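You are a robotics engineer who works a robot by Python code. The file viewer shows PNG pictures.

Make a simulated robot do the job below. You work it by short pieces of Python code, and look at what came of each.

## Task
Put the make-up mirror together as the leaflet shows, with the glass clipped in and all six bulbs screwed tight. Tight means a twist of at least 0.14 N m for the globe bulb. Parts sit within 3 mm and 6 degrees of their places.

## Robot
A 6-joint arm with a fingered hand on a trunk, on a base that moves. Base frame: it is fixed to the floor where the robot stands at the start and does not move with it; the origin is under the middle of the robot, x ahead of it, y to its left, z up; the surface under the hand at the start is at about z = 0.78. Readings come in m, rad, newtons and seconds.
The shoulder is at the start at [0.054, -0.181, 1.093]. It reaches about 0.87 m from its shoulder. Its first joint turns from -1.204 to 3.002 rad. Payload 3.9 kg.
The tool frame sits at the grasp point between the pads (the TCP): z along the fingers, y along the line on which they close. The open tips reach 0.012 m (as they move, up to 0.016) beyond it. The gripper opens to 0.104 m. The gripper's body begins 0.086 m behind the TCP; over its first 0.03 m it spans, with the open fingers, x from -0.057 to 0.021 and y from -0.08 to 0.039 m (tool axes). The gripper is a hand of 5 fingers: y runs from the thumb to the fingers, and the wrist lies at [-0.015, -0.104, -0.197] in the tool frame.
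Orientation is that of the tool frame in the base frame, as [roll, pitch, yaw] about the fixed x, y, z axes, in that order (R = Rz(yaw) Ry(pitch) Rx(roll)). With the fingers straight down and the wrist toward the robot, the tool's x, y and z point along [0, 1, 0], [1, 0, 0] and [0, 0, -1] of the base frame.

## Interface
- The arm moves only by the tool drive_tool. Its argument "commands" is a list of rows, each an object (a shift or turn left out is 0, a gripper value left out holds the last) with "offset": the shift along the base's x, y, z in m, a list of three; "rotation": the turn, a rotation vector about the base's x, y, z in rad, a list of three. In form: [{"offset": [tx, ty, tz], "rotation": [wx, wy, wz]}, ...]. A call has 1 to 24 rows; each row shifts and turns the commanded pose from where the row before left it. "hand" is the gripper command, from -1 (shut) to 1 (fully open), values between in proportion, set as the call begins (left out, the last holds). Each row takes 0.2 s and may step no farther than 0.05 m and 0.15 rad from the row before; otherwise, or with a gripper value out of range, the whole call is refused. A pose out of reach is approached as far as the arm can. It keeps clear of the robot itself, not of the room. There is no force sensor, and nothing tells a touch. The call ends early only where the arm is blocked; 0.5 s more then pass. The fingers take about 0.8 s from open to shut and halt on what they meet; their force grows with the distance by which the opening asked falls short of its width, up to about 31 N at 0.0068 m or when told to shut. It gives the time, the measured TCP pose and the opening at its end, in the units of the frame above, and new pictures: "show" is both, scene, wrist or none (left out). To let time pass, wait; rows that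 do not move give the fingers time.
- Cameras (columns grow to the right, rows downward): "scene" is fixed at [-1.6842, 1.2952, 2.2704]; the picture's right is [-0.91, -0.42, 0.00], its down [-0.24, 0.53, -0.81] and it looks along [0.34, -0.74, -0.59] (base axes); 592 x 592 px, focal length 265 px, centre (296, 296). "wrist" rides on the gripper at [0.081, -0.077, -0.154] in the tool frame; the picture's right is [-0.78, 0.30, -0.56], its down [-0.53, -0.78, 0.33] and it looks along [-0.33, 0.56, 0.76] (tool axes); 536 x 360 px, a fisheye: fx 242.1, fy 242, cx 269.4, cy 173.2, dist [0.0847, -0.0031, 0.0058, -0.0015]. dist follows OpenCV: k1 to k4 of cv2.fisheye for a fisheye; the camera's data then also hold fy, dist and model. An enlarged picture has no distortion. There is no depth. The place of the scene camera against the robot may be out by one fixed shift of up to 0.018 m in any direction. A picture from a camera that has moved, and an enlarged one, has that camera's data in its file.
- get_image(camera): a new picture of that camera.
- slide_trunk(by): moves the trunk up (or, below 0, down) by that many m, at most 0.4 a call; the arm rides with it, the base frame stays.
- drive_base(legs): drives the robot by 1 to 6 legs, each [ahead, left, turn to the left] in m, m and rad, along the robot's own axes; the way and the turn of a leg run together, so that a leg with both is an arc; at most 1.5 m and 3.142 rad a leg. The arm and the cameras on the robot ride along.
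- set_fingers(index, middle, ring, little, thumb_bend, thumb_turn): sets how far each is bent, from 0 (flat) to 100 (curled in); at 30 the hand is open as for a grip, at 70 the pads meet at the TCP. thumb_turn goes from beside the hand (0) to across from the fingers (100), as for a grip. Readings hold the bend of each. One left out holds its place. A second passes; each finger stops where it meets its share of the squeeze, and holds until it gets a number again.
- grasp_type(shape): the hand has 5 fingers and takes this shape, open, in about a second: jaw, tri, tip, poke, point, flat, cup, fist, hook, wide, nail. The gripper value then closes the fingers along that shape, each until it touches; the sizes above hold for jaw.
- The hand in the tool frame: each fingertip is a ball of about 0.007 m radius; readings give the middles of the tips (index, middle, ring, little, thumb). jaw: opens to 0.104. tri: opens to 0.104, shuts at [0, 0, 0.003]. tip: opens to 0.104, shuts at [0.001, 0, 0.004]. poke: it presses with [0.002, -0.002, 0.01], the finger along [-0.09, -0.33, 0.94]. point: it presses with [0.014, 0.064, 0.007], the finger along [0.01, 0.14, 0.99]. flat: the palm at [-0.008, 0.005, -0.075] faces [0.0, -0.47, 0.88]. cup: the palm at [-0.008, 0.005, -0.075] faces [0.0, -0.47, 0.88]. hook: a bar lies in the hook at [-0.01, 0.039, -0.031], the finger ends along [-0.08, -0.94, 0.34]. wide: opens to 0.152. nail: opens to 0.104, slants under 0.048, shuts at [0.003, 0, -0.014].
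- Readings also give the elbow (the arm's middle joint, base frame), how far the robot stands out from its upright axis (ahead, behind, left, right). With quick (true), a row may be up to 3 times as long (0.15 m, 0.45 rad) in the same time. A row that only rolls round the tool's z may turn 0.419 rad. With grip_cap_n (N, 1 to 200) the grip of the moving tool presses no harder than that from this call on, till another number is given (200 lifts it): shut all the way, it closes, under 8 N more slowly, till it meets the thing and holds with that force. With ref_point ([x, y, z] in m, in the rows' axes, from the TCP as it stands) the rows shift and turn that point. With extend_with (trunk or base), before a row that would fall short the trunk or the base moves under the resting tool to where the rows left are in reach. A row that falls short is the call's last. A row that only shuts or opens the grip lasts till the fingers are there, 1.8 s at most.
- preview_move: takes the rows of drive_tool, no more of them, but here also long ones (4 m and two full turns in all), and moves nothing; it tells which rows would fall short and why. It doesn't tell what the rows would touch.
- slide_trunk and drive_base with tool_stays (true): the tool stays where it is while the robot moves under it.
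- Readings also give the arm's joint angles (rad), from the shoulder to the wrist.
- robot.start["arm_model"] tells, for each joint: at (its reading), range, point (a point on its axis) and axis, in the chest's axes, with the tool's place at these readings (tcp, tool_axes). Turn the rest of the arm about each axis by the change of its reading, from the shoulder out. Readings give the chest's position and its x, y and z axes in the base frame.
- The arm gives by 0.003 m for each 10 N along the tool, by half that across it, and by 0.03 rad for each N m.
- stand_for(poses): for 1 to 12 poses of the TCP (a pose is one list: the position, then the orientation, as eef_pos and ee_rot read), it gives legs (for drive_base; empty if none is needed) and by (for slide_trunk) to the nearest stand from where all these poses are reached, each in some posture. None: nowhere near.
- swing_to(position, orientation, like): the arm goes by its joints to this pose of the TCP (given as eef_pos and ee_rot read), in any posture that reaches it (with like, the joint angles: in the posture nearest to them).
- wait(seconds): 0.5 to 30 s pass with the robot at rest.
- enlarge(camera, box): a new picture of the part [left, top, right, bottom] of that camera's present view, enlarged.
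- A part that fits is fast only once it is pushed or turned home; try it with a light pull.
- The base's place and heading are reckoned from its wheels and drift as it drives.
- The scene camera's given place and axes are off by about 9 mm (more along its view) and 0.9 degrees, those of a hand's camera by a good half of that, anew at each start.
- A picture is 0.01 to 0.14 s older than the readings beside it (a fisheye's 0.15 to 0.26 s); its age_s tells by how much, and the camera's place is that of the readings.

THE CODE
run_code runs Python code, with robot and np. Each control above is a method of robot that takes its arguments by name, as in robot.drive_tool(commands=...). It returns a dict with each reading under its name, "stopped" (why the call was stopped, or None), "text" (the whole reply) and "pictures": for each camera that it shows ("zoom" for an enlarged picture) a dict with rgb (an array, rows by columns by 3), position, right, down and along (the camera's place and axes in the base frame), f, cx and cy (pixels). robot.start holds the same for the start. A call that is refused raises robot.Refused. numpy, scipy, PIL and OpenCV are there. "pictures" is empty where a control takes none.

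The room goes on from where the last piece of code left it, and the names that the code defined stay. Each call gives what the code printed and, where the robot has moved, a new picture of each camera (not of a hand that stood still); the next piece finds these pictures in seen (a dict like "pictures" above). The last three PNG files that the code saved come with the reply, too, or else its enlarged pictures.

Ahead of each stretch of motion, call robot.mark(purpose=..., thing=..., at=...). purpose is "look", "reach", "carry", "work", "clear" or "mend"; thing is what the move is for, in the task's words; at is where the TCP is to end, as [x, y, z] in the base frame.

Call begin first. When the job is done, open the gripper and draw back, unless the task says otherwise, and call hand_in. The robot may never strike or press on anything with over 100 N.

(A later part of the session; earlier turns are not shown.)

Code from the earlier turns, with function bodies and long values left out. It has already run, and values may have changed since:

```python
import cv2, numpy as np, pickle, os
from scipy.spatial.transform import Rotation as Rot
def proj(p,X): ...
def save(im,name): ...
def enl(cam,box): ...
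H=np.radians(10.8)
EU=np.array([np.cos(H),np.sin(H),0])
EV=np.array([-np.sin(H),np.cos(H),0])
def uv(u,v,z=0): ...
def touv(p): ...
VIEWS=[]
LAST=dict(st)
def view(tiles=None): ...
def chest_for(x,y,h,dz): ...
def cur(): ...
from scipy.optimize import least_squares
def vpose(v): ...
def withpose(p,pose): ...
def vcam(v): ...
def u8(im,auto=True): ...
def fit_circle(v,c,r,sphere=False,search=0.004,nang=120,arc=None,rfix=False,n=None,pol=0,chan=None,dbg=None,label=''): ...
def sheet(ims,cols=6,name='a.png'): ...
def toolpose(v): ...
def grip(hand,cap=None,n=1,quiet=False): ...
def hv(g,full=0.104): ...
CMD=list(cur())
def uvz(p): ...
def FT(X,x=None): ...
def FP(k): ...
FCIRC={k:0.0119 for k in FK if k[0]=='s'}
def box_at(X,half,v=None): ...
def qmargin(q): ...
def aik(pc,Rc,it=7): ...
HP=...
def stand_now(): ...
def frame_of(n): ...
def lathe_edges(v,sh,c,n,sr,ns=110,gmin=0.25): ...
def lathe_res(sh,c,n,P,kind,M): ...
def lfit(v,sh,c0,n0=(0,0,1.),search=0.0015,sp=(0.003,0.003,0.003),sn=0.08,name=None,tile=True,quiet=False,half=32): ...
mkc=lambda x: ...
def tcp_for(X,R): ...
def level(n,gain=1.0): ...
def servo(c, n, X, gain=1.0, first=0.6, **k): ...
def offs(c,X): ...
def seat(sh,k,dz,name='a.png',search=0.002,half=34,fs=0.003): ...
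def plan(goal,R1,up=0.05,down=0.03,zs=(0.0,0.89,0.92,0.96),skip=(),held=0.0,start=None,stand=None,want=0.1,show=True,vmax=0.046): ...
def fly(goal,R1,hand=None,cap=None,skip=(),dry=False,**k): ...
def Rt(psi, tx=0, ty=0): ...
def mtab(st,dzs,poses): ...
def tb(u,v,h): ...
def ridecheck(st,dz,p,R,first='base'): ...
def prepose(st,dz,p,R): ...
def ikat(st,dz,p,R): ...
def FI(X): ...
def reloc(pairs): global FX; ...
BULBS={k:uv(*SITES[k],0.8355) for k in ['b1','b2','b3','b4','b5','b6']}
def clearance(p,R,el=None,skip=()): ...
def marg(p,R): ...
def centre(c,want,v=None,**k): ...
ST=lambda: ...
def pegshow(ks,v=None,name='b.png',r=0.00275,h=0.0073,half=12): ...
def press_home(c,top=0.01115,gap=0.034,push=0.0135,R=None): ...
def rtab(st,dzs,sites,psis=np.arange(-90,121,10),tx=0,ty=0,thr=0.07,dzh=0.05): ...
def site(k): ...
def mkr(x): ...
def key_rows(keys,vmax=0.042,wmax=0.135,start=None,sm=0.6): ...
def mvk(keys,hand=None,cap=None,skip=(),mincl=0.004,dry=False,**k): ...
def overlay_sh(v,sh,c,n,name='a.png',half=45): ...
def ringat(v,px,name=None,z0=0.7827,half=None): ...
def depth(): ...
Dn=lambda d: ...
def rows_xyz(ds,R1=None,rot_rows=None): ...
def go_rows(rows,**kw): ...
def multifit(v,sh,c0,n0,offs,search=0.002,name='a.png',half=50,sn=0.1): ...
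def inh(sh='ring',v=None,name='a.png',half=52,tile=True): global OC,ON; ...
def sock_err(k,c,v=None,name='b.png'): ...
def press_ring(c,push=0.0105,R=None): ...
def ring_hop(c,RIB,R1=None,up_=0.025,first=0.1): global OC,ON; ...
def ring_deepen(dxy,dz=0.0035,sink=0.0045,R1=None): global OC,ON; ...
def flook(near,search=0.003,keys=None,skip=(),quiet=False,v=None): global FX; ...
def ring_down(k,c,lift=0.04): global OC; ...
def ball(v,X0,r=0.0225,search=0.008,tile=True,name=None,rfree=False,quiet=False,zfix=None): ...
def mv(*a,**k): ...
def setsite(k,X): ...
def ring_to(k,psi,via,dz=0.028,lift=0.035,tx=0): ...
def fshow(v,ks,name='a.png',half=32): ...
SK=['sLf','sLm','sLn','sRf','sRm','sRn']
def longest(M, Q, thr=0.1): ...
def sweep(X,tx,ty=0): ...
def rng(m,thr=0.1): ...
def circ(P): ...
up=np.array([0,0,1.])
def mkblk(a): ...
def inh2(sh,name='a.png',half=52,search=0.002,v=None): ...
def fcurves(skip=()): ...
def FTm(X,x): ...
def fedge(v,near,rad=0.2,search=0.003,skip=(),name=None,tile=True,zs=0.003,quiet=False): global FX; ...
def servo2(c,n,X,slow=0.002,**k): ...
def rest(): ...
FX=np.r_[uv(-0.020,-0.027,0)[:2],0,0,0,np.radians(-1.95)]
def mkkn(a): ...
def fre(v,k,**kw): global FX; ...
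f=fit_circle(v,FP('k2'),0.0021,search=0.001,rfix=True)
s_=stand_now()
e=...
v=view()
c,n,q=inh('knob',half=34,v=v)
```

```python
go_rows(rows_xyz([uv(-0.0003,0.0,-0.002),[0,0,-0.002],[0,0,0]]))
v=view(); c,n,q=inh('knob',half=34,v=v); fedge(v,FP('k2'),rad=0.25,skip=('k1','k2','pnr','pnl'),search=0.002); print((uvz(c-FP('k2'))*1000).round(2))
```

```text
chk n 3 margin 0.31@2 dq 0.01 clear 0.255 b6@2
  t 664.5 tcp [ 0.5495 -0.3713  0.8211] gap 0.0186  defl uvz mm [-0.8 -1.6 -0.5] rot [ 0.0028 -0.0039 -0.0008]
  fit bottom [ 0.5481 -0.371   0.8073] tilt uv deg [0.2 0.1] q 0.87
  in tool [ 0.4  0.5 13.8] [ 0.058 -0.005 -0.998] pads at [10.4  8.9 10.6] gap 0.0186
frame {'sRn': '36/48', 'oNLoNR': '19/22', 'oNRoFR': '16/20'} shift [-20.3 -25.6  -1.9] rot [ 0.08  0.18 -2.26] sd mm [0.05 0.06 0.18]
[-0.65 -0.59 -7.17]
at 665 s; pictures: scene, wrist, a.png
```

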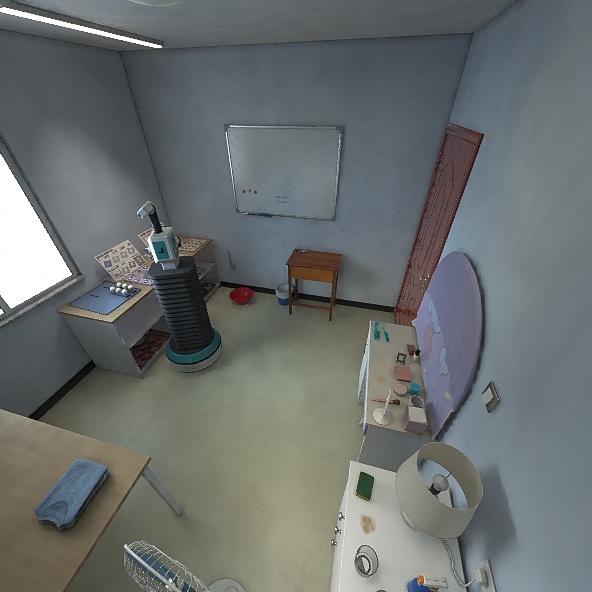

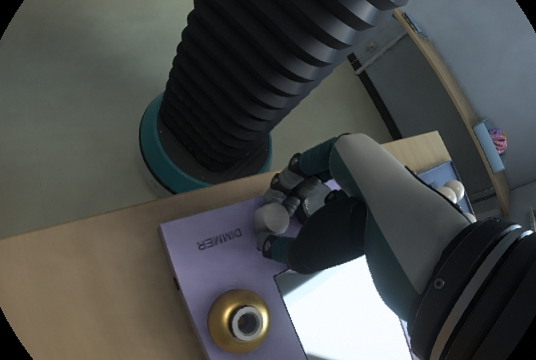

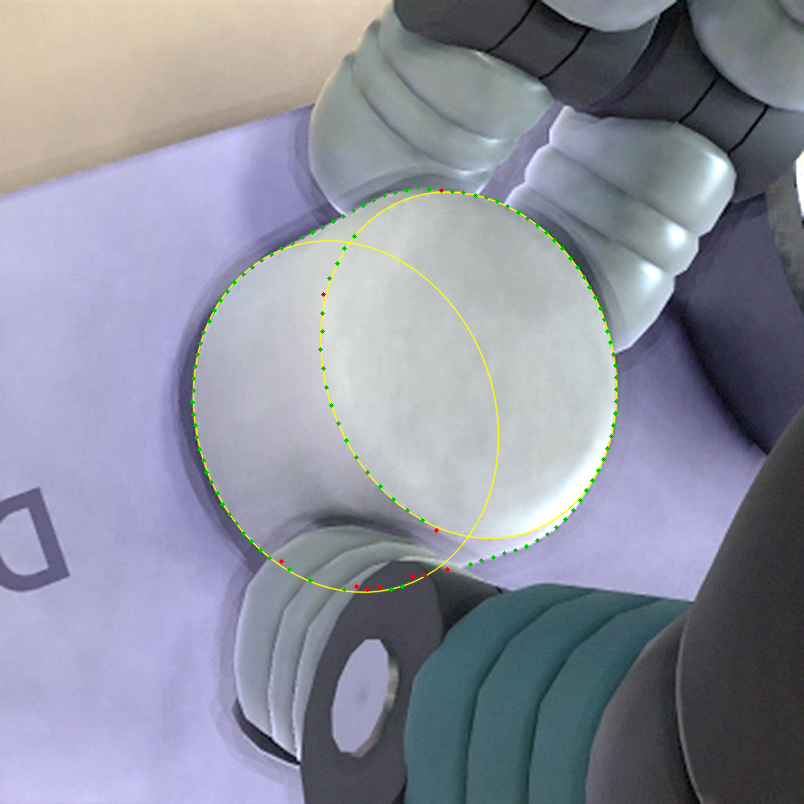

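```python
go_rows(rows_xyz([uv(0.0003,0.0003,-0.003),[0,0,-0.0028],[0,0,0]]))
v=view(); c,n,q=inh('knob',half=34,v=v,name='b.png'); fedge(v,FP('k2'),rad=0.25,skip=('k1','k2','pnr','pnl'),search=0.002); e=c-FP('k2'); print((uvz(e)*1000).round(2),'seat is at -12.6')
if e[2]<-0.009:
    robot.mark(purpose='work',thing='knob',at=[float(x) for x in c+[0,0,0.028]])
    press_home(c,top=0.0172,gap=0.033,push=0.0155,R=Rt(134))
    v=view(); fedge(v,FP('k2'),rad=0.25,skip=('k1','k2','pnr','pnl'),search=0.002); cK=FP('k2')-[0,0,0.0126]; c,n,q=lfit(v,'knob',cK,search=0.0015,name='a.png',half=34); print((uvz(c-cK)*1000).round(2))
```

```text
chk n 3 margin 0.30@2 dq 0.01 clear 0.255 b6@2
  t 665.3 tcp [ 0.5496 -0.3705  0.8169] gap 0.0186  defl uvz mm [-0.9 -1.1  1.1] rot [ 0.0014 -0.0053 -0.0006]
  fit bottom [ 0.5452 -0.3714  0.8041] tilt uv deg [ 0.2 -0. ] q 0.84
  in tool [ 0.6  0.4 13. ] [ 0.062 -0.008 -0.998] pads at [9.6 8.9 9.9] gap 0.0186
frame {'sRn': '40/48', 'oNLoNR': '4/21', 'oNRoFR': '19/19'} shift [-23.3 -26.6   0.2] rot [ 0.03 -0.   -2.27] sd mm [0.05 0.05 0.25]
[ -0.51  -0.07 -12.01] seat is at -12.6
  chk n 3 margin 0.30@0 dq 0.07 clear 0.253 b6@0
  t 667.4 tcp [ 0.5478 -0.3706  0.837 ] gap 0.0318  defl uvz mm [-0.8 -1.2 -0.5] rot [-0.004  -0.0039 -0.0018]
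  chk n 5 margin 0.39@5 dq 0.02 clear 0.259 b6@5
  t 670.4 tcp [ 0.5469 -0.3701  0.834 ] gap 0.0  defl uvz mm [-1.7 -0.8 12. ] rot [-0.0075  0.0011 -0.0008]
  force about 41 N
frame {'sRn': '34/48', 'oNLoNR': '21/24', 'oNRoFR': '20/21'} shift [-21.6 -26.6   0.7] rot [ 0.01  0.19 -2.13] sd mm [0.05 0.05 0.18]
  fit bottom [ 0.5476 -0.3719  0.8048] tilt uv deg [-0.  -0.3] q 0.64
[ 0.07 -0.08  0.24]
at 670 s; pictures: scene, wrist, b.png, a.png
```

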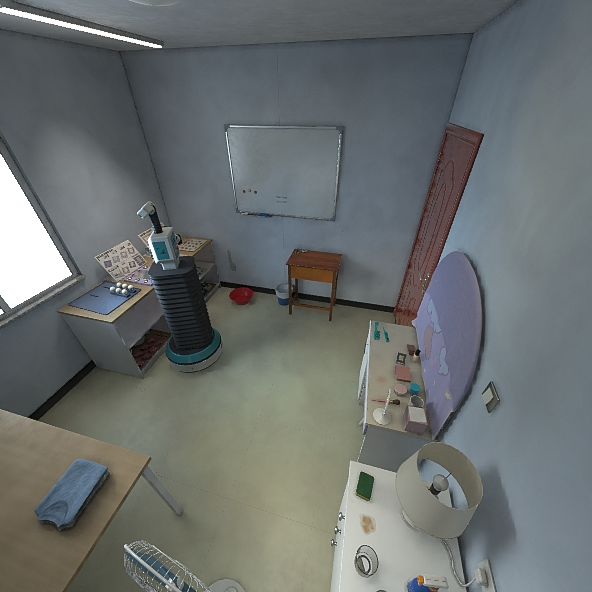

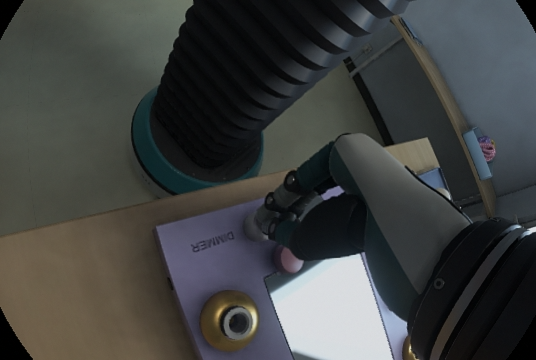

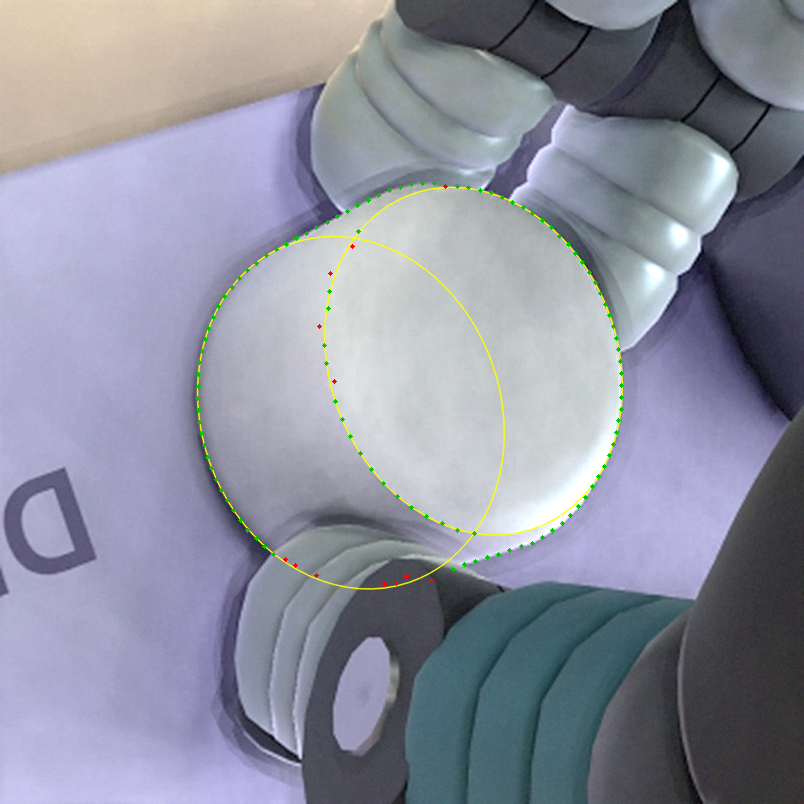

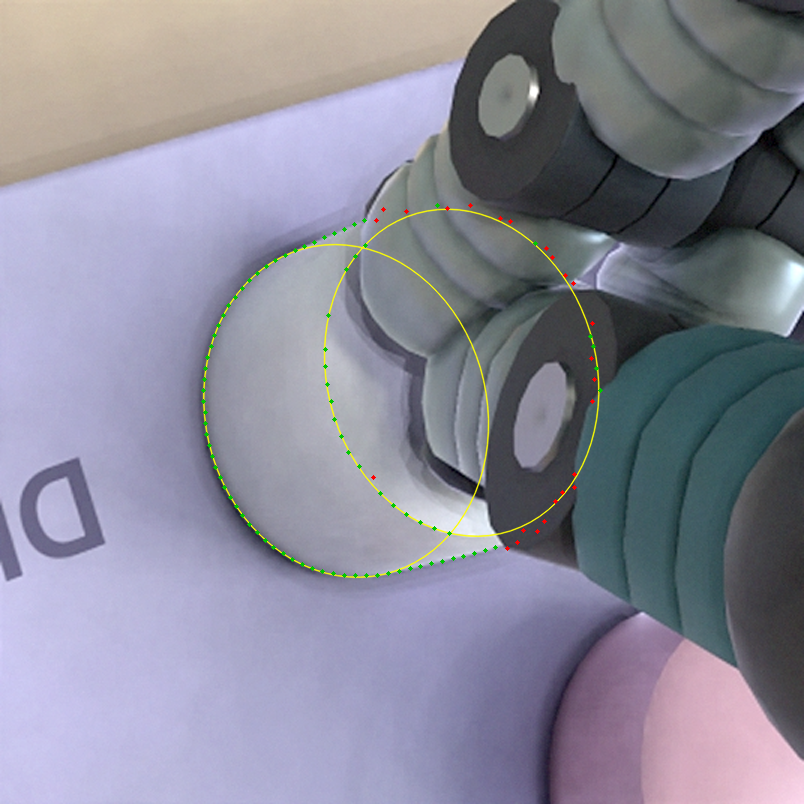

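```python
robot.mark(purpose='work',thing='knob',at=[float(x) for x in cK+[0,0,0.018]])
mv(CMD[0]+[0,0,0.0145],vmax=0.008)
grip(hv(0.035),10,quiet=True)
p0=cur()[0]; d=cK+[0,0,0.0128]-p0; print(uvz(d))
mv([CMD[0]+d*[0,0,1]],vmax=0.007); grip(hv(0.021),6,n=2,quiet=True)
def kn(tag,name=None):
    global cK
    v=view(); fedge(v,FP('k2'),rad=0.25,skip=('k1','k2','pnr','pnl'),search=0.002,quiet=True); cK=FP('k2')-[0,0,0.0126]; c,n,q=lfit(v,'knob',cK,search=0.002,half=34,name=name); p_,R_=toolpose(v); print(tag,(uvz(c-cK)*1000).round(2),'in tool',((c-p_)@R_*1000).round(1),LAST['finger_gap'])
kn('before'); go_rows(rows_xyz([[0,0,0.0015],[0,0,0.0015],[0,0,0]])); kn('after','a.png')
```

```text
chk n 3 margin 0.39@0 dq 0.03 clear 0.259 b6@0
  t 671.3 tcp [ 0.5477 -0.3708  0.836 ] gap 0.0  defl uvz mm [-0.9 -1.4 -0.5] rot [-0.0026 -0.0025 -0.0028]
[ 0.001  -0.0006 -0.0185]
  chk n 4 margin 0.39@4 dq 0.03 clear 0.258 b6@4
  t 673.8 tcp [ 0.5471 -0.3706  0.8185] gap 0.0339  defl uvz mm [-1.5 -1.2  0.4] rot [ 0.0002 -0.0025 -0.0028]
  fit bottom [ 0.547  -0.371   0.8036] tilt uv deg [-0.2  0. ] q 0.84
before [-0.23 -0.38  0.77] in tool [ 0.8 -0.3 13.5] 0.0208
  chk n 3 margin 0.39@0 dq 0.01 clear 0.260 b6@0
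  t 676.4 tcp [ 0.5476 -0.3707  0.8196] gap 0.0207  defl uvz mm [-0.9 -1.3 -1.5] rot [ 0.0002 -0.0025 -0.0028]
  fit bottom [ 0.5487 -0.3721  0.8049] tilt uv deg [-0.2  0.1] q 0.83
after [-0.26 -0.26  0.44] in tool [ 0.6 -0.8 15.9] 0.0207
at 676 s; pictures: scene, wrist, a.png
```

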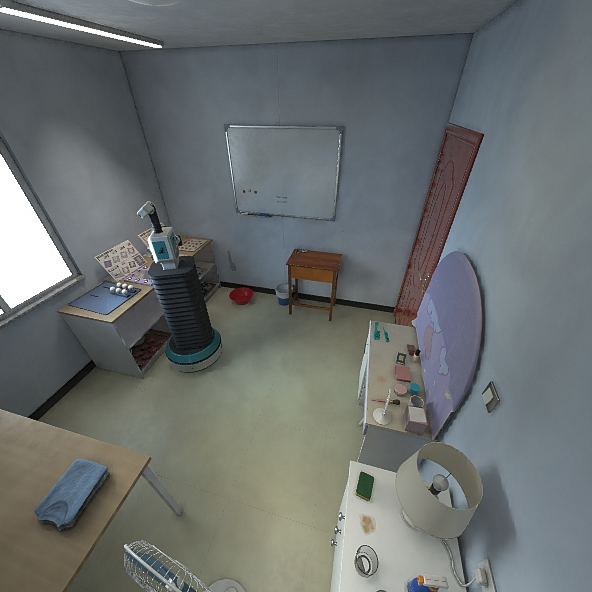

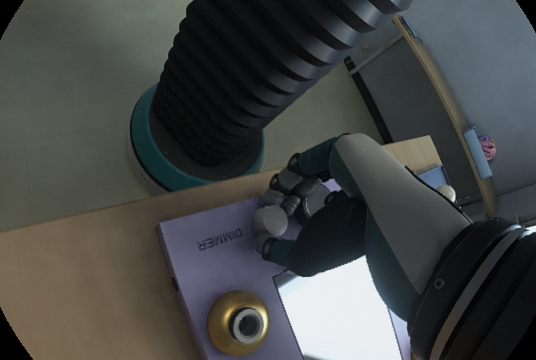

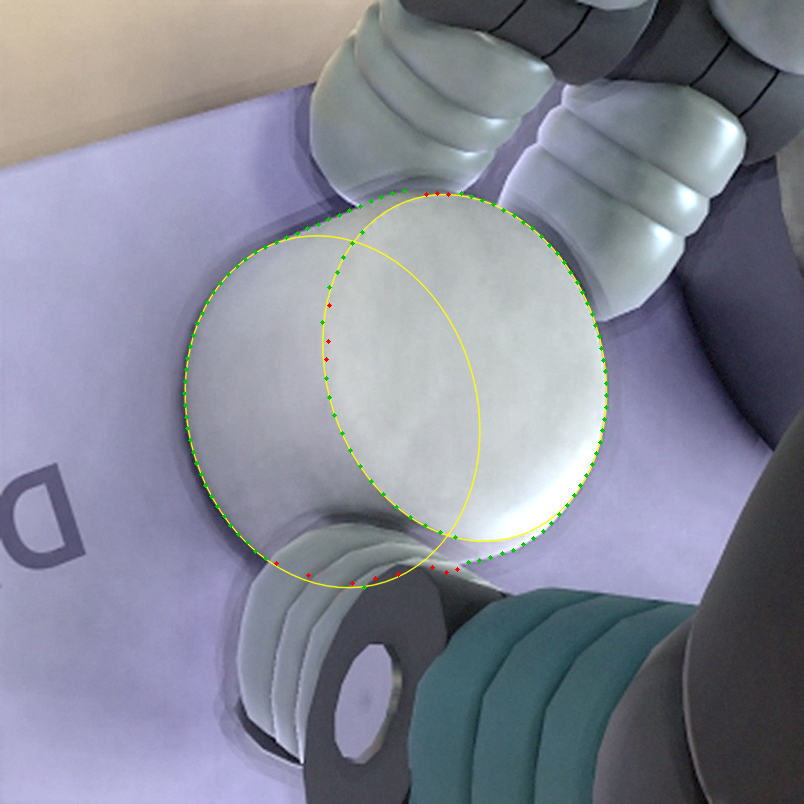

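```python
FX=np.r_[uv(-0.0215,-0.0262,0)[:2],0,0,0,np.radians(-2.05)]
def poses_of(rows,start=None):
    p,R=start or CMD; Ps=[p];Rs=[R]
    for w in rows: p=p+np.array(w['offset']); R=Rot.from_rotvec(w['rotation']).as_matrix()@R; Ps.append(p);Rs.append(R)
    return np.array(Ps),np.array(Rs)
def joints_of(Ps,Rs):
    cp,cR=chest_for(*stand_now()); q,o,el=aik((Ps-cp)@cR,cR.T@Rs); return q,np.where(o,qmargin(q),-1),el@cR.T+cp
def clear_many(Ps,Rs,held=False,skip=()):
    S=np.r_[HP,[[0,0,0.002,0.0225],[0,0,0.028,0.014],[0,0,0.045,0.008]]] if held else HP
    X=Ps[:,None]+np.einsum('nij,kj->nki',Rs,S[:,:3]); r=S[:,3]; d=np.full(len(Ps),0.06)
    for k,c in BULBS.items():
        if k not in skip: d=np.minimum(d,(np.linalg.norm(X-FT(c),axis=2)-0.0225-r).min(1))
    Y=X-FT(np.zeros(3)); Y=Y@Rot.from_rotvec(FX[3:]).as_matrix(); u,z=Y@EU,Y[...,2]; s=np.clip((u-0.924)*0.4226+(z-0.78)*0.9063,0,0.3); dd=np.hypot(u-0.924-s*0.4226,z-0.78-s*0.9063)
    d=np.minimum(d,(np.hypot(dd,np.maximum(Y@EV+0.115,0))-r).min(1)); return np.minimum(d,(X[...,2]-r).min(1)-0.8215+0.008)
def psi_of(R): y=R[:,1]; return np.degrees(np.arctan2(y@EV,y@EU))
def route(head,tail,psi0,psi1,held=False,skip=(),zmid=0.9,n=500,vmax=0.044,seed=0,want=0.17,cw=0.02,nv=2,tx=0):
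    # head / tail: fixed keys; the vias between are searched
    rg=np.random.default_rng(seed); a=head[-1][0] if head else CMD[0]; b=tail[0][0]; ts=(np.arange(nv)+1)/(nv+1)
    x0=np.array([[*(a+(b-a)*t)[:2],max(zmid,(a+(b-a)*t)[2]),psi0+(psi1-psi0)*t] for t in ts])
    mk=lambda x:head+[(w[:3],Rt(w[3],tx)) for w in x]+tail
    def ev(x):
        Pk=np.array([a]+[w[:3] for w in x]+[b]); ps=np.r_[psi0,x[:,3],psi1]; T=np.maximum(np.linalg.norm(np.diff(Pk,axis=0),axis=1)/vmax,np.radians(np.abs(np.diff(ps)))/0.135).sum()
        tt=np.linspace(0,nv+1,8*(nv+1)+1); Ps=np.array([np.interp(tt,np.arange(nv+2),Pk[:,j]) for j in range(3)]).T; Rs=Rot.from_euler('z',np.radians(np.interp(tt,np.arange(nv+2),ps))[:,None]).as_matrix()@Rt(0,tx)
        q,m,el=joints_of(Ps,Rs); cl=clear_many(Ps,Rs,held,skip); dq=np.abs(np.diff(q,axis=0)).max(1).sum()
        return T+0.8*dq+60*np.maximum(0,want-m[1:-1]).max()+8*np.maximum(0,want-m).mean()+500*np.maximum(0,cw-cl[2:-2]).max()+6*np.linalg.norm(np.diff(Pk,axis=0),axis=1).sum()+0.01*np.abs(np.diff(ps)).sum()
    x=x0; best=ev(x)
    for i in range(n):
        sc=1.0 if i<n*0.4 else 0.35 if i<n*0.8 else 0.12; y=x+rg.normal(size=x.shape)*[0.03,0.03,0.012,14]*sc*(rg.random(x.shape)<0.5); e=ev(y)
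        if e<best: best,x=e,y
    keys=mk(x); rows=key_rows(keys,vmax=vmax); Ps,Rs=poses_of(rows); q,m,el=joints_of(Ps,Rs); cl=clear_many(Ps,Rs,held,skip)
    print('  route n %d margin %.2f dq %.2f clear'%(len(rows),m.min(),np.abs(np.diff(q,axis=0)).max()),(cl*1000).round().astype(int),[(uvz(w[:3]).round(3).tolist(),round(w[3])) for w in x]); return keys
def span(X,tx=0,ty=0,thr=0.1):
    ps=np.arange(-180,181,5.); Rs=np.array([Rt(p,tx,ty) for p in ps]); q,m,el=joints_of(np.tile(X,(len(ps),1)),Rs); i=np.where(m>thr)[0]
    if not len(i): return []
    br=np.where((np.diff(i)>1)|(np.abs(q[i[1:]]-q[i[:-1]]).max(1)>0.3))[0]+1; return [(int(ps[a[-1]]),int(ps[a[0]])) for a in np.split(i,br) if len(a)>2]
for k in SK:
    X=FP(k)*[1,1,0]+[0,0,0.857]; print(k,'up',span(X),'hi',span(X+[0,0,0.035]),'| -10',span(X,-10),'| -20',span(X,-20),'| -28',span(X,-28))
for k in BULBS: print(k,uvz(FT(BULBS[k])).round(3),span(FT(BULBS[k])),span(FT(BULBS[k])+[0,0,0.04]),span(FT(BULBS[k])+[0,0,0.08]))
```

```text
sLf up [(75, -75)] hi [(85, -85)] | -10 [(80, -85)] | -20 [(75, -105)] | -28 [(10, -150)]
sLm up [(145, -110)] hi [(120, -90)] | -10 [(140, -110)] | -20 [(150, -115)] | -28 [(180, -140)]
sLn up [(130, -15)] hi [(130, -20)] | -10 [(130, -40)] | -20 [(130, -85)] | -28 [(130, -95)]
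sRf up [(40, -85)] hi [(50, -95)] | -10 [(35, -85)] | -20 [(0, -75)] | -28 []
sRm up [(90, -140)] hi [(15, -110), (100, 30)] | -10 [(130, -165)] | -20 [(170, -155)] | -28 [(180, -150)]
sRn up [(-15, -100), (140, 75)] hi [(-45, -90), (140, 95)] | -10 [(-20, -125), (175, 75)] | -20 [(-165, -180), (-5, -130), (180, 40)] | -28 [(-160, -180), (180, -125)]
b1 [0.786 0.024 0.834] [(75, 15)] [(90, 20)] [(95, 20)]
b2 [0.716 0.029 0.834] [(115, 55)] [(125, 55)] [(135, 55)]
b3 [0.649 0.037 0.834] [(150, 90)] [(140, 90)] [(120, 90)]
b4 [ 0.78  -0.051  0.834] [(90, -55)] [(-45, -65), (100, -15)] [(-50, -75), (110, -10)]
b5 [ 0.71  -0.046  0.834] [(125, 30)] [(140, 30)] [(125, 30)]
b6 [ 0.641 -0.04   0.834] [(140, 60)] [(125, 55)] [(115, 55)]
at 676 s; pictures: none, as the robot has not moved
```

```python
X=FT(BULBS['b5']); R=Rt(52); G=X+[0,0,0.04]
keys=route([(CMD[0]+[0,0,0.022],CMD[1],0.018)],[(G+[0,0,0.01],R),(G,R,0.01)],134,52,zmid=0.875,cw=0.015)
robot.mark(purpose='reach',thing='bulb',at=[float(x) for x in X])
grip(hv(0.031),10,quiet=True)
mvk(keys,vmax=0.044,dry=True)
```

```text
route n 15 margin 0.30 dq 0.17 clear [-7 -2 13 22 28 35 43 49 50 51 40 22 12 16 14 12] [([0.61, -0.246, 0.867], 109), ([0.634, -0.206, 0.877], 101)]
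  chk n 15 margin 0.30@15 dq 0.17 clear 0.012 b5@15
at 678 s; pictures: scene, wrist
```

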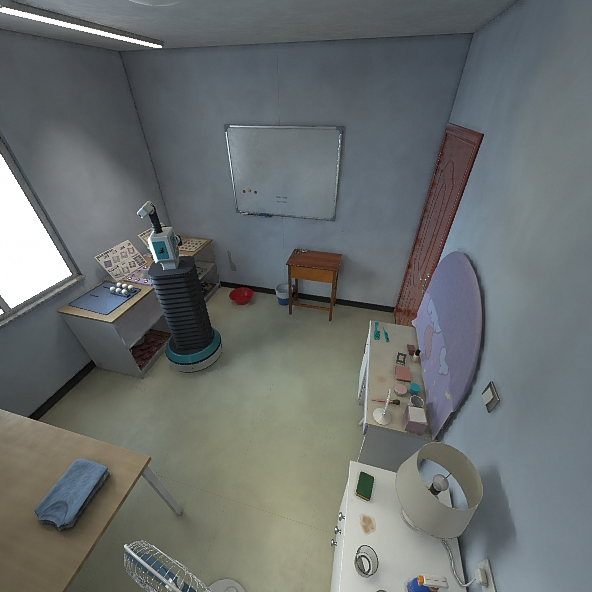

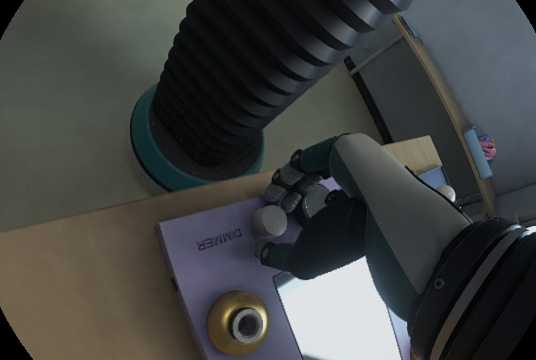

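```python
G=X+[0,0,0.044]
keys=route([(CMD[0]+[0,0,0.022],CMD[1],0.018)],[(G+[0,0,0.014],R),(G,R,0.012)],134,52,zmid=0.88,cw=0.022)
mvk(keys,vmax=0.044); grip(hv(0.058),10,quiet=True)
v=view(); X,q=ball(v,X,name='a.png'); p_,R_=toolpose(v); print(((X-p_)@R_*1000).round(1))
for k in('b6','b3','b2','b4'):
    px=proj(vcam(v),FT(BULBS[k]))
    if 30<px[0]<500 and 30<px[1]<330: Y,q=ball(v,FT(BULBS[k])); print(k,(uvz(Y-FT(BULBS[k]))*1000).round(1))
```

```text
route n 15 margin 0.30 dq 0.18 clear [-7 -2 14 24 33 42 50 55 57 58 45 28 20 24 18 15] [([0.611, -0.245, 0.875], 107), ([0.634, -0.202, 0.884], 97)]
  chk n 15 margin 0.30@15 dq 0.18 clear 0.015 b5@15
  t 681.5 tcp [ 0.7088 -0.0467  0.8785] gap 0.0286  defl uvz mm [-1.6 -1.2  0.8] rot [-0.002   0.0016  0.0011]
  ball [ 0.7126 -0.0454  0.8339] r 0.0225 q 0.96 rms 0.04
[-1.1  2.  43.6]
  ball [ 0.6426 -0.0399  0.8339] r 0.0225 q 1.00 rms 0.04
b6 [1.9 0.3 0.2]
  ball [0.6485 0.0351 0.8339] r 0.0225 q 0.94 rms 0.05
b3 [-0.3 -2.3 -0.4]
  ball [0.7186 0.0298 0.8337] r 0.0225 q 0.82 rms 0.05
b2 [ 2.4  0.3 -0. ]
  ball [ 0.7819 -0.0509  0.8347] r 0.0225 q 0.71 rms 0.08
b4 [1.7 0.1 1.1]
at 682 s; pictures: scene, wrist, a.png
```

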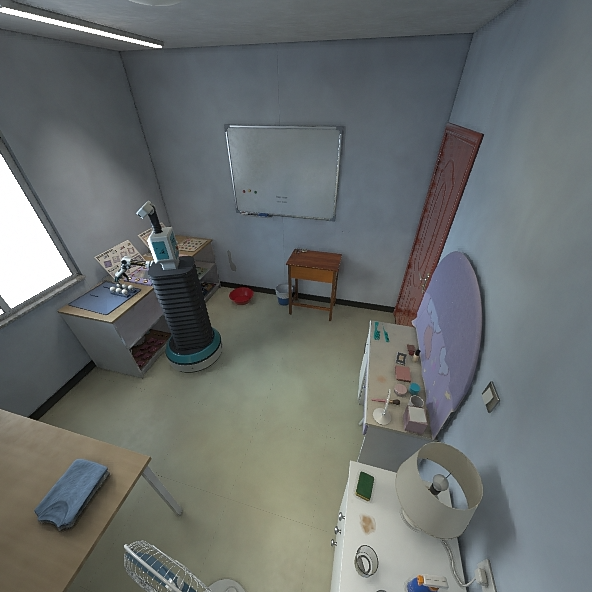

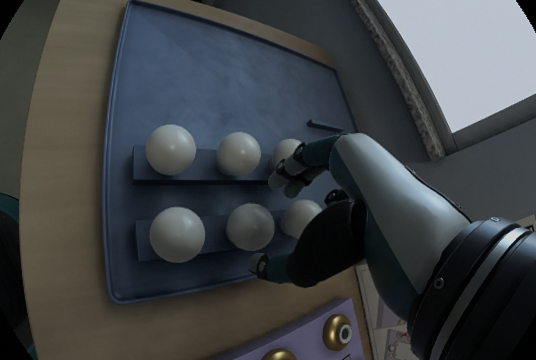

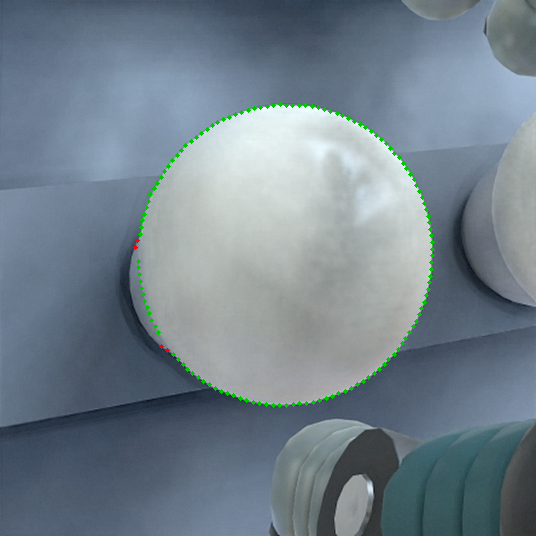

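```python
for k,a_ in dict(b5=(0.7126,-0.0454),b6=(0.6426,-0.0399),b3=(0.6485,0.0351),b2=(0.7186,0.0298),b4=(0.7824,-0.0508),b1=(0.7883,0.0243)).items(): BULBS[k]=FI(uv(*a_,0.8339))
d=X-p_-R_@np.array([0,0.0003,0.002])
mvk([(CMD[0]+d*[1,1,0.25],CMD[1],0.011),(CMD[0]+d*[1,1,0.92],CMD[1],0.013),(CMD[0]+d,CMD[1],0.004)],sm=0.4,skip=('b5',))
v=view(); X,q=ball(v,X,search=0.004,name='b.png'); p_,R_=toolpose(v); BC=(X-p_)@R_; print((BC*1000).round(1))
if q>0.5 and abs(BC[0])<0.003 and abs(BC[1])<0.003 and abs(BC[2]-0.002)<0.003:
    grip(hv(0.039),10,n=3,quiet=True)
    v=view(); X,q=ball(v,X,search=0.004,name='a.png'); p_,R_=toolpose(v); BC=(X-p_)@R_; print((BC*1000).round(1),LAST['finger_gap'],(np.array(LAST['fingertips'])[[0,1,4]]*1000).round(1).tolist(),np.linalg.norm(np.array(LAST['fingertips'])[[0,1,4]]-BC,axis=1))
```

```text
chk n 6 margin 0.29@6 dq 0.03 clear 0.016 b4@6
  t 683.8 tcp [ 0.7105 -0.0463  0.8348] gap 0.0573  defl uvz mm [-1.9 -1.2 -1.3] rot [-0.002   0.0016  0.0011]
  ball [ 0.7122 -0.0465  0.8336] r 0.0225 q 0.98 rms 0.05
[-0.1  1.   2.4]
  ball [ 0.7118 -0.0474  0.8358] r 0.0225 q 0.91 rms 0.06
[-0.4 -0.1  0.3] 0.0394 [[9.4, 26.0, 4.3], [-9.0, 26.3, 2.5], [0.5, -27.9, 3.3]] [0.0281 0.0278 0.028 ]
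at 686 s; pictures: scene, wrist, b.png, a.png
```

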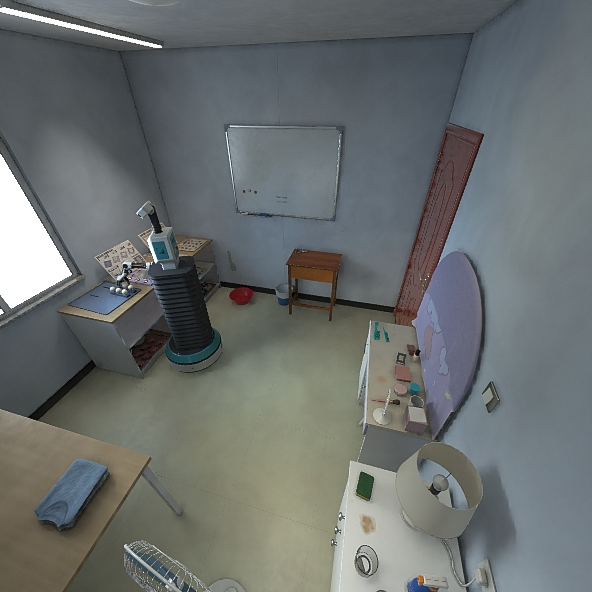

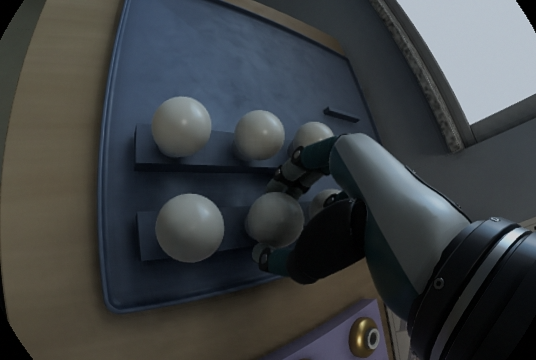

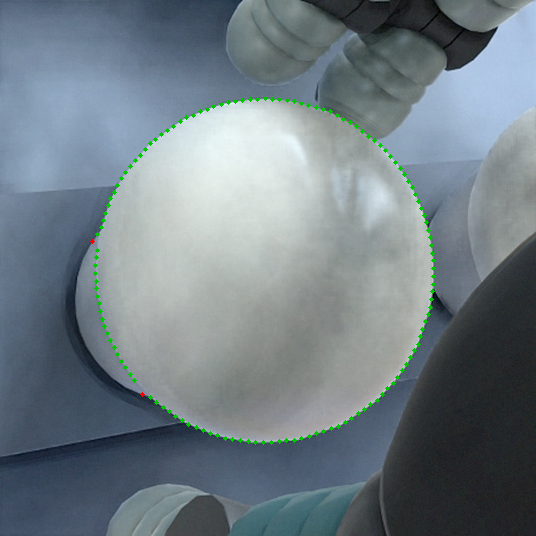

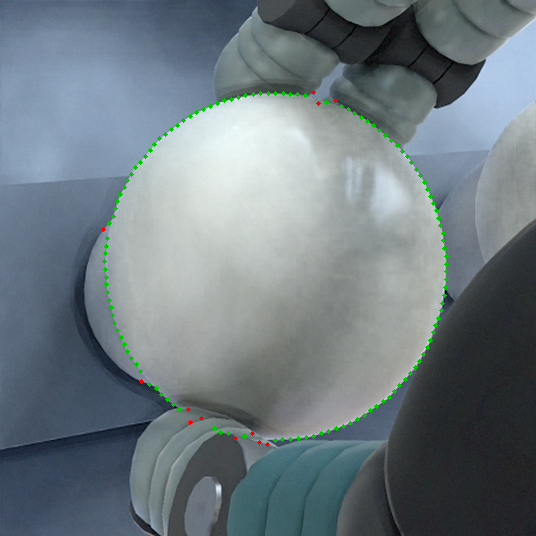

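```python
robot.mark(purpose='carry',thing='bulb',at=[float(x) for x in FP('sRm')+[0,0,0.04]])
BULB0=dict(BULBS); BULBS.pop('b5')
mvk([(CMD[0]+[0,0,0.024],CMD[1],0.009),(CMD[0]+[0,0,0.075],CMD[1],0.02),(CMD[0]+[0,0,0.08],CMD[1],0.005)],sm=0.4)
v=view(); p_,R_=toolpose(v); X,q=ball(v,p_+R_@BC,search=0.004); BC=(X-p_)@R_; print((BC*1000).round(1))
z=enl('wrist',box_at(X+[0,0,-0.03],24,v)); save(u8(z['rgb'].astype(float)**0.7*5.5),'a.png')
s=robot.get_image(camera='scene')['pictures']['scene']; px=proj(s,X); z=enl('scene',[px[0]-14,px[1]-14,px[0]+14,px[1]+14]); save(u8(z['rgb'].astype(float)**0.9*2),'b.png')
```

```text
chk n 8 margin 0.29@0 dq 0.05 clear 0.016 b4@0
  t 687.8 tcp [ 0.712  -0.047   0.9154] gap 0.0389  defl uvz mm [-0.4 -2.  -0.7] rot [-0.0033  0.      0.0011]
  ball [ 0.7113 -0.0487  0.9136] r 0.0225 q 0.74 rms 0.05
[-0.4 -0.6  0.7]
at 688 s; pictures: scene, wrist, a.png, b.png
```

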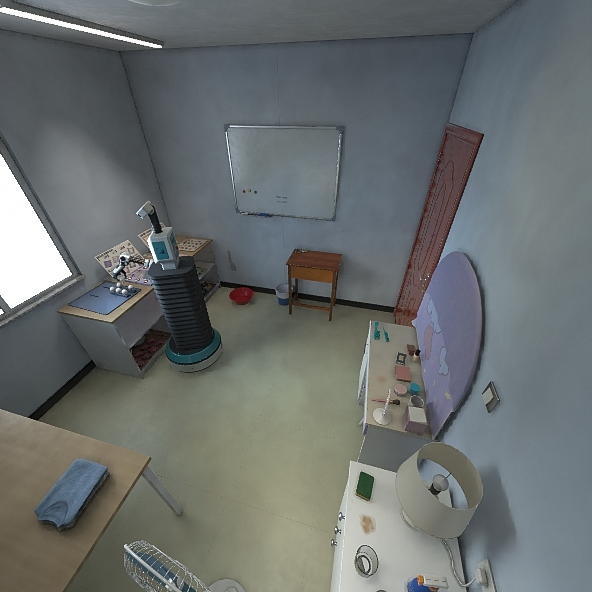

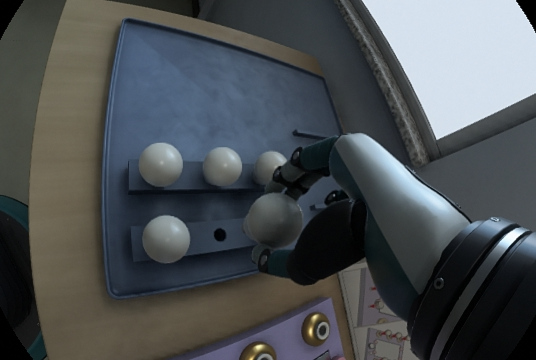

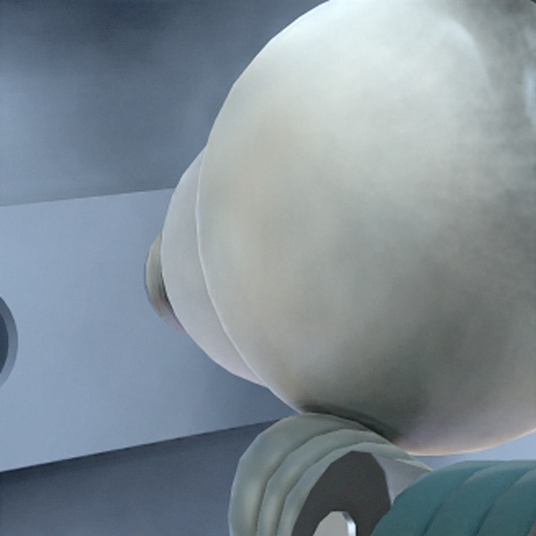

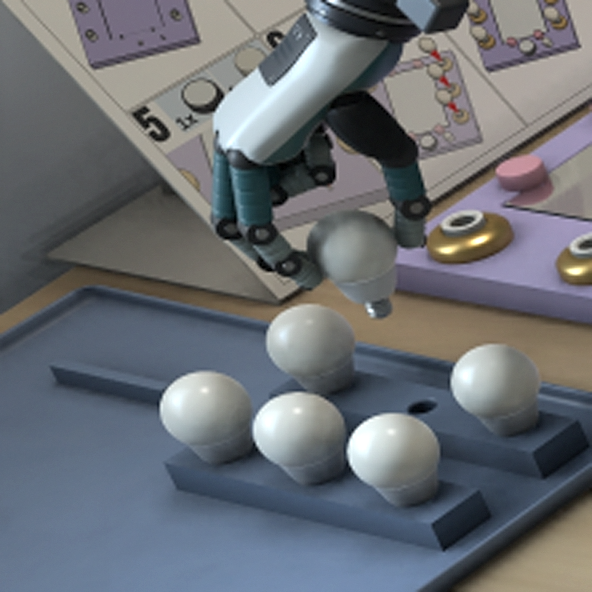

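```python
def piece_edges(v,X,n,prof,sr,inner=None):
    P=vpose(v)[0]; sh=dict(prof=prof,col=None); kind,M,E,nb=lathe_edges(v,sh,X,n,sr,ns=140,gmin=0.15)
    if not len(E): return np.zeros((0,3)),np.zeros((0,3))
    W=E-P; W/=np.linalg.norm(W,axis=1,keepdims=True); ok=np.linalg.norm(np.cross(W,X-P),axis=1)>0.0225+0.0005+sr*0.5
    if inner is not None: ok&=lathe_res(dict(prof=inner),X,n,P,kind,M)<-0.0004-sr*0.5
    return M[ok],E[ok]
def pres(prof,X,n,v,M): return lathe_res(dict(prof=prof),X,n,vpose(v)[0],np.zeros(len(M),int),M)
HOUS=lambda a:[(a[0],-0.016),(a[1],-a[2])]
v=VIEWS[-1]; obs=[]
for k in('b6','b3','b2'):
    Y,q=ball(v,FT(BULBS[k]),search=0.004); obs.append((v,Y))
w=VIEWS[-3]; Y,q=ball(w,uv(0.7122,-0.0465,0.8336),search=0.002,tile=False); obs.append((w,Y))
w=VIEWS[-4]
for a_ in((0.7126,-0.0454),(0.7186,0.0298),(0.6485,0.0351),(0.7819,-0.0509)): Y,q=ball(w,uv(*a_,0.8339),search=0.002,tile=False); obs.append((w,Y))
a=np.array([0.0175,0.0135,0.031])
for sr in(0.002,0.001,0.0006,0.0004):
    ED=[piece_edges(w,Y,up,HOUS(a),sr) for w,Y in obs]
    s=least_squares(lambda x:np.concatenate([pres(HOUS(x),Y,up,w,e[0]) for (w,Y),e in zip(obs,ED)])/0.00006,a,loss='cauchy',f_scale=2,x_scale=0.001); a=s.x; print((a*1000).round(2),[len(e[0]) for e in ED],np.mean(np.abs(s.fun)<2))
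def bshow(v,X,n,profs,Es=(),half=26,dz=0.028):
    z=withpose(enl('wrist',box_at(X-n*dz,half,v)) if v is VIEWS[-1] else min(v['tiles'],key=lambda t:np.linalg.norm(proj(withpose(t,vpose(v)),X)-268)),vpose(v)); im=u8(z['rgb'].astype(float)**0.7*5.5); A=np.linspace(0,2*np.pi,80); a_,b_=frame_of(n); D=np.cos(A)[:,None]*a_+np.sin(A)[:,None]*b_
    for pr in profs:
        r,zz=pr[-1]; cv2.polylines(im,[np.round((proj(z,X+n*zz+D*r)-0.5)*16).astype(np.int32)],False,(255,255,0),1,cv2.LINE_AA,4)
    for E in Es:
        for Y in E: cv2.circle(im,tuple(int(t) for t in proj(z,Y)),2,(255,0,0),-1)
    return im
sheet([bshow(w,Y,up,[HOUS(a)],[e[1]]) for (w,Y),e in list(zip(obs,ED))[1:7]],cols=3,name='a.png')
```

```text
ball [ 0.6415 -0.0412  0.8333] r 0.0225 q 1.00 rms 0.04
  ball [0.6475 0.0338 0.8331] r 0.0225 q 1.00 rms 0.05
  ball [0.7175 0.0283 0.8332] r 0.0225 q 0.89 rms 0.05
  ball [ 0.7122 -0.0465  0.8336] r 0.0225 q 0.98 rms 0.05
  ball [ 0.7126 -0.0454  0.8339] r 0.0225 q 0.96 rms 0.04
  ball [0.7186 0.0298 0.8337] r 0.0225 q 0.82 rms 0.05
  ball [0.6485 0.0351 0.8339] r 0.0225 q 0.94 rms 0.05
  ball [ 0.7819 -0.0509  0.8347] r 0.0225 q 0.71 rms 0.08
[16.66 12.54 30.18] [0, 0, 23, 31, 12, 35, 0, 46] 0.7755102040816326
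[16.93 12.68 29.92] [0, 0, 27, 33, 20, 37, 0, 47] 0.8048780487804879
[17.12 12.77 29.76] [0, 0, 29, 35, 23, 38, 0, 48] 0.7976878612716763
[17.24 12.74 29.81] [0, 0, 29, 35, 23, 38, 0, 49] 0.7931034482758621
at 688 s; pictures: a.png
```

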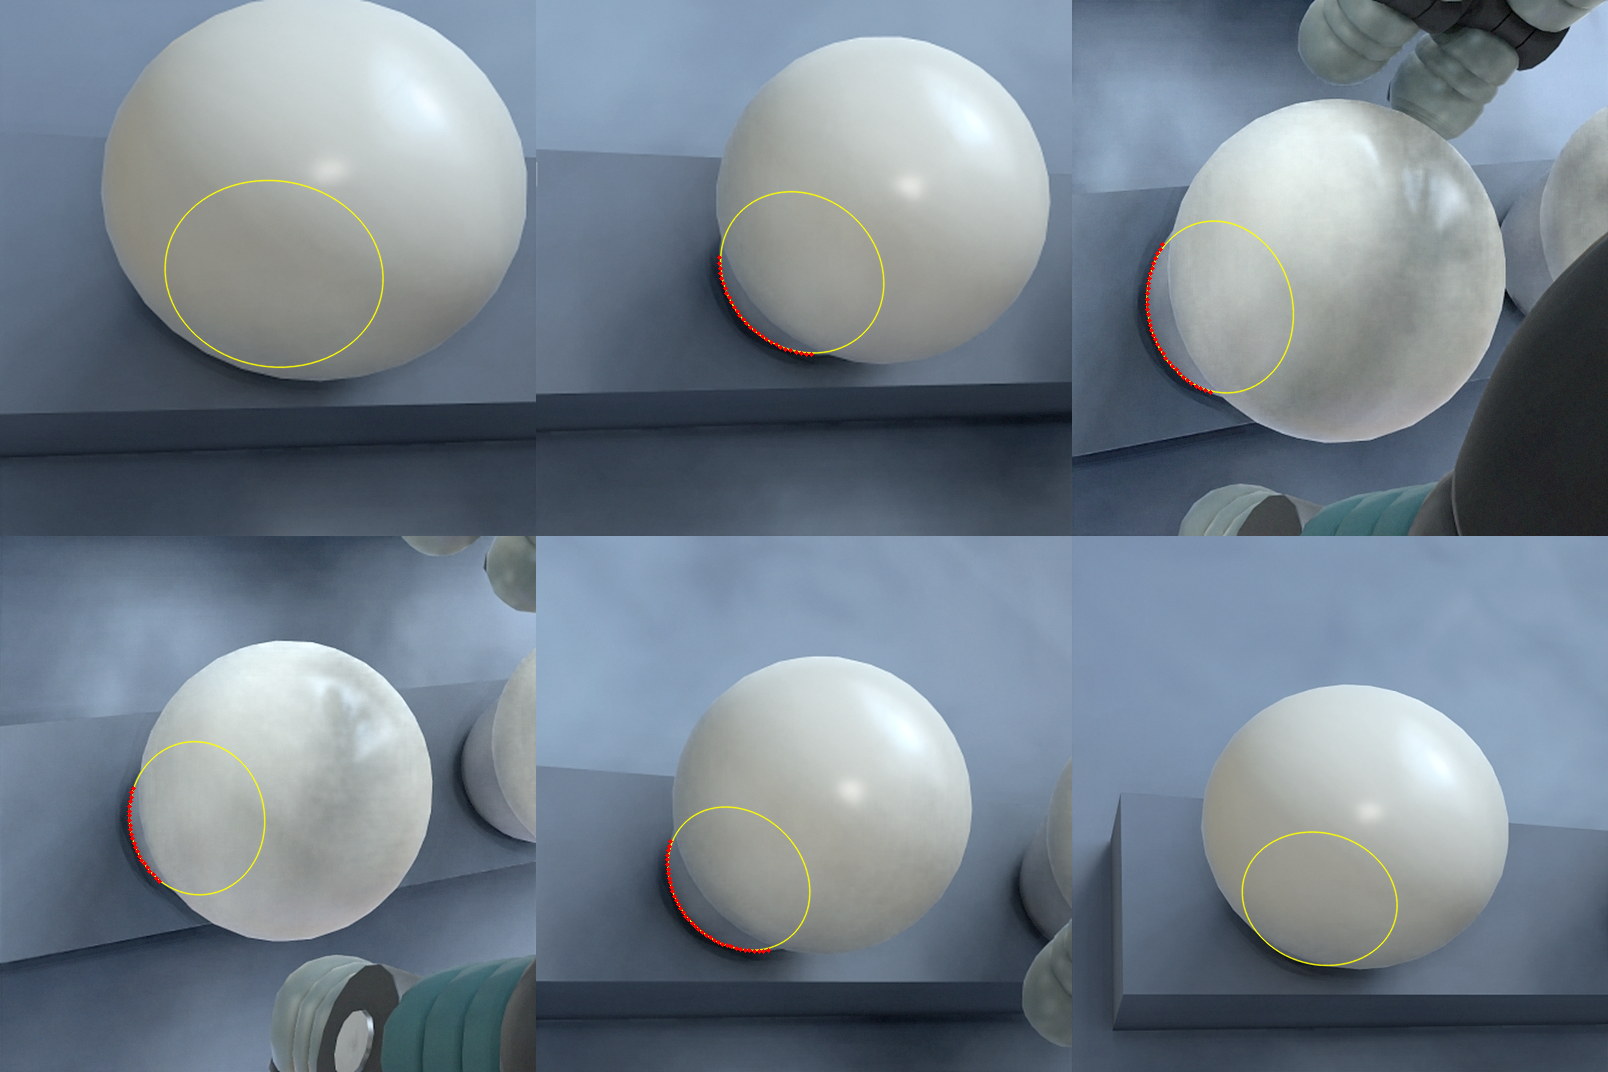

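```python
HS=HOUS(a); v=VIEWS[-1]; p_,R_=toolpose(v); X=p_+R_@BC; v['tiles'].append(enl('wrist',box_at(X+[0,0,-0.032],20,v)))
def tiltfit(v,X,n0,base=None,srs=(0.002,0.001,0.0005,0.0004)):
    e1,e2=frame_of(n0); x=np.zeros(2); un=lambda x:(lambda w:w/np.linalg.norm(w))(n0+x[0]*e1+x[1]*e2)
    for sr in srs:
        n=un(x); M,E=piece_edges(v,X,n,HS,sr); M2,E2=piece_edges(v,X,n,base,min(sr,0.001),inner=HS) if base and sr<=0.001 else (np.zeros((0,3)),np.zeros((0,3)))
        if len(M)<6: return n,0,(E,E2)
        s=least_squares(lambda x:np.r_[pres(HS,X,un(x),v,M),pres(base,X,un(x),v,M2) if len(M2) else []]/0.00006,x,loss='cauchy',f_scale=2,x_scale=0.02); x=s.x
    return un(x),(np.abs(s.fun)<2.5).sum(),(E,E2)
n,q,Es=tiltfit(v,X,up); print(np.degrees(touv(n)),q,len(Es[0]))
b=np.array([0.0068,0.044]); BS=lambda b:[(b[0],-0.03),(b[0],-b[1])]
for sr in(0.0015,0.0008,0.0004):
    M2,E2=piece_edges(v,X,n,BS(b),sr,inner=HS); s=least_squares(lambda x:pres(BS(x),X,n,v,M2)/0.00006,b,loss='cauchy',f_scale=2,x_scale=0.001); b=s.x; print(b,len(M2),np.mean(np.abs(s.fun)<2))
save(bshow(v,X,n,[HS,BS(b)],[Es[0],E2],half=18),'a.png')
s=robot.get_image(camera='scene')['pictures']['scene']; px=proj(s,X); z=enl('scene',[px[0]-3,px[1]-4,px[0]+7,px[1]+6]); save(u8(z['rgb'].astype(float)**0.9*2),'b.png')
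h=fit_circle(v,uv(0.7115,-0.0468,0.8033),0.0078,search=0.003); print(uvz(h['c']),h['r'],h['q'])
```

```text
[ 1.2531 -1.312 ] 35 37
[0.0052 0.0464] 10 0.6
[0.005  0.0472] 16 0.5625
[0.0055 0.0464] 17 0.5882352941176471
[ 0.7102 -0.0462  0.8033] 0.007271660446168597 0.6083333333333333
at 688 s; pictures: a.png, b.png
```

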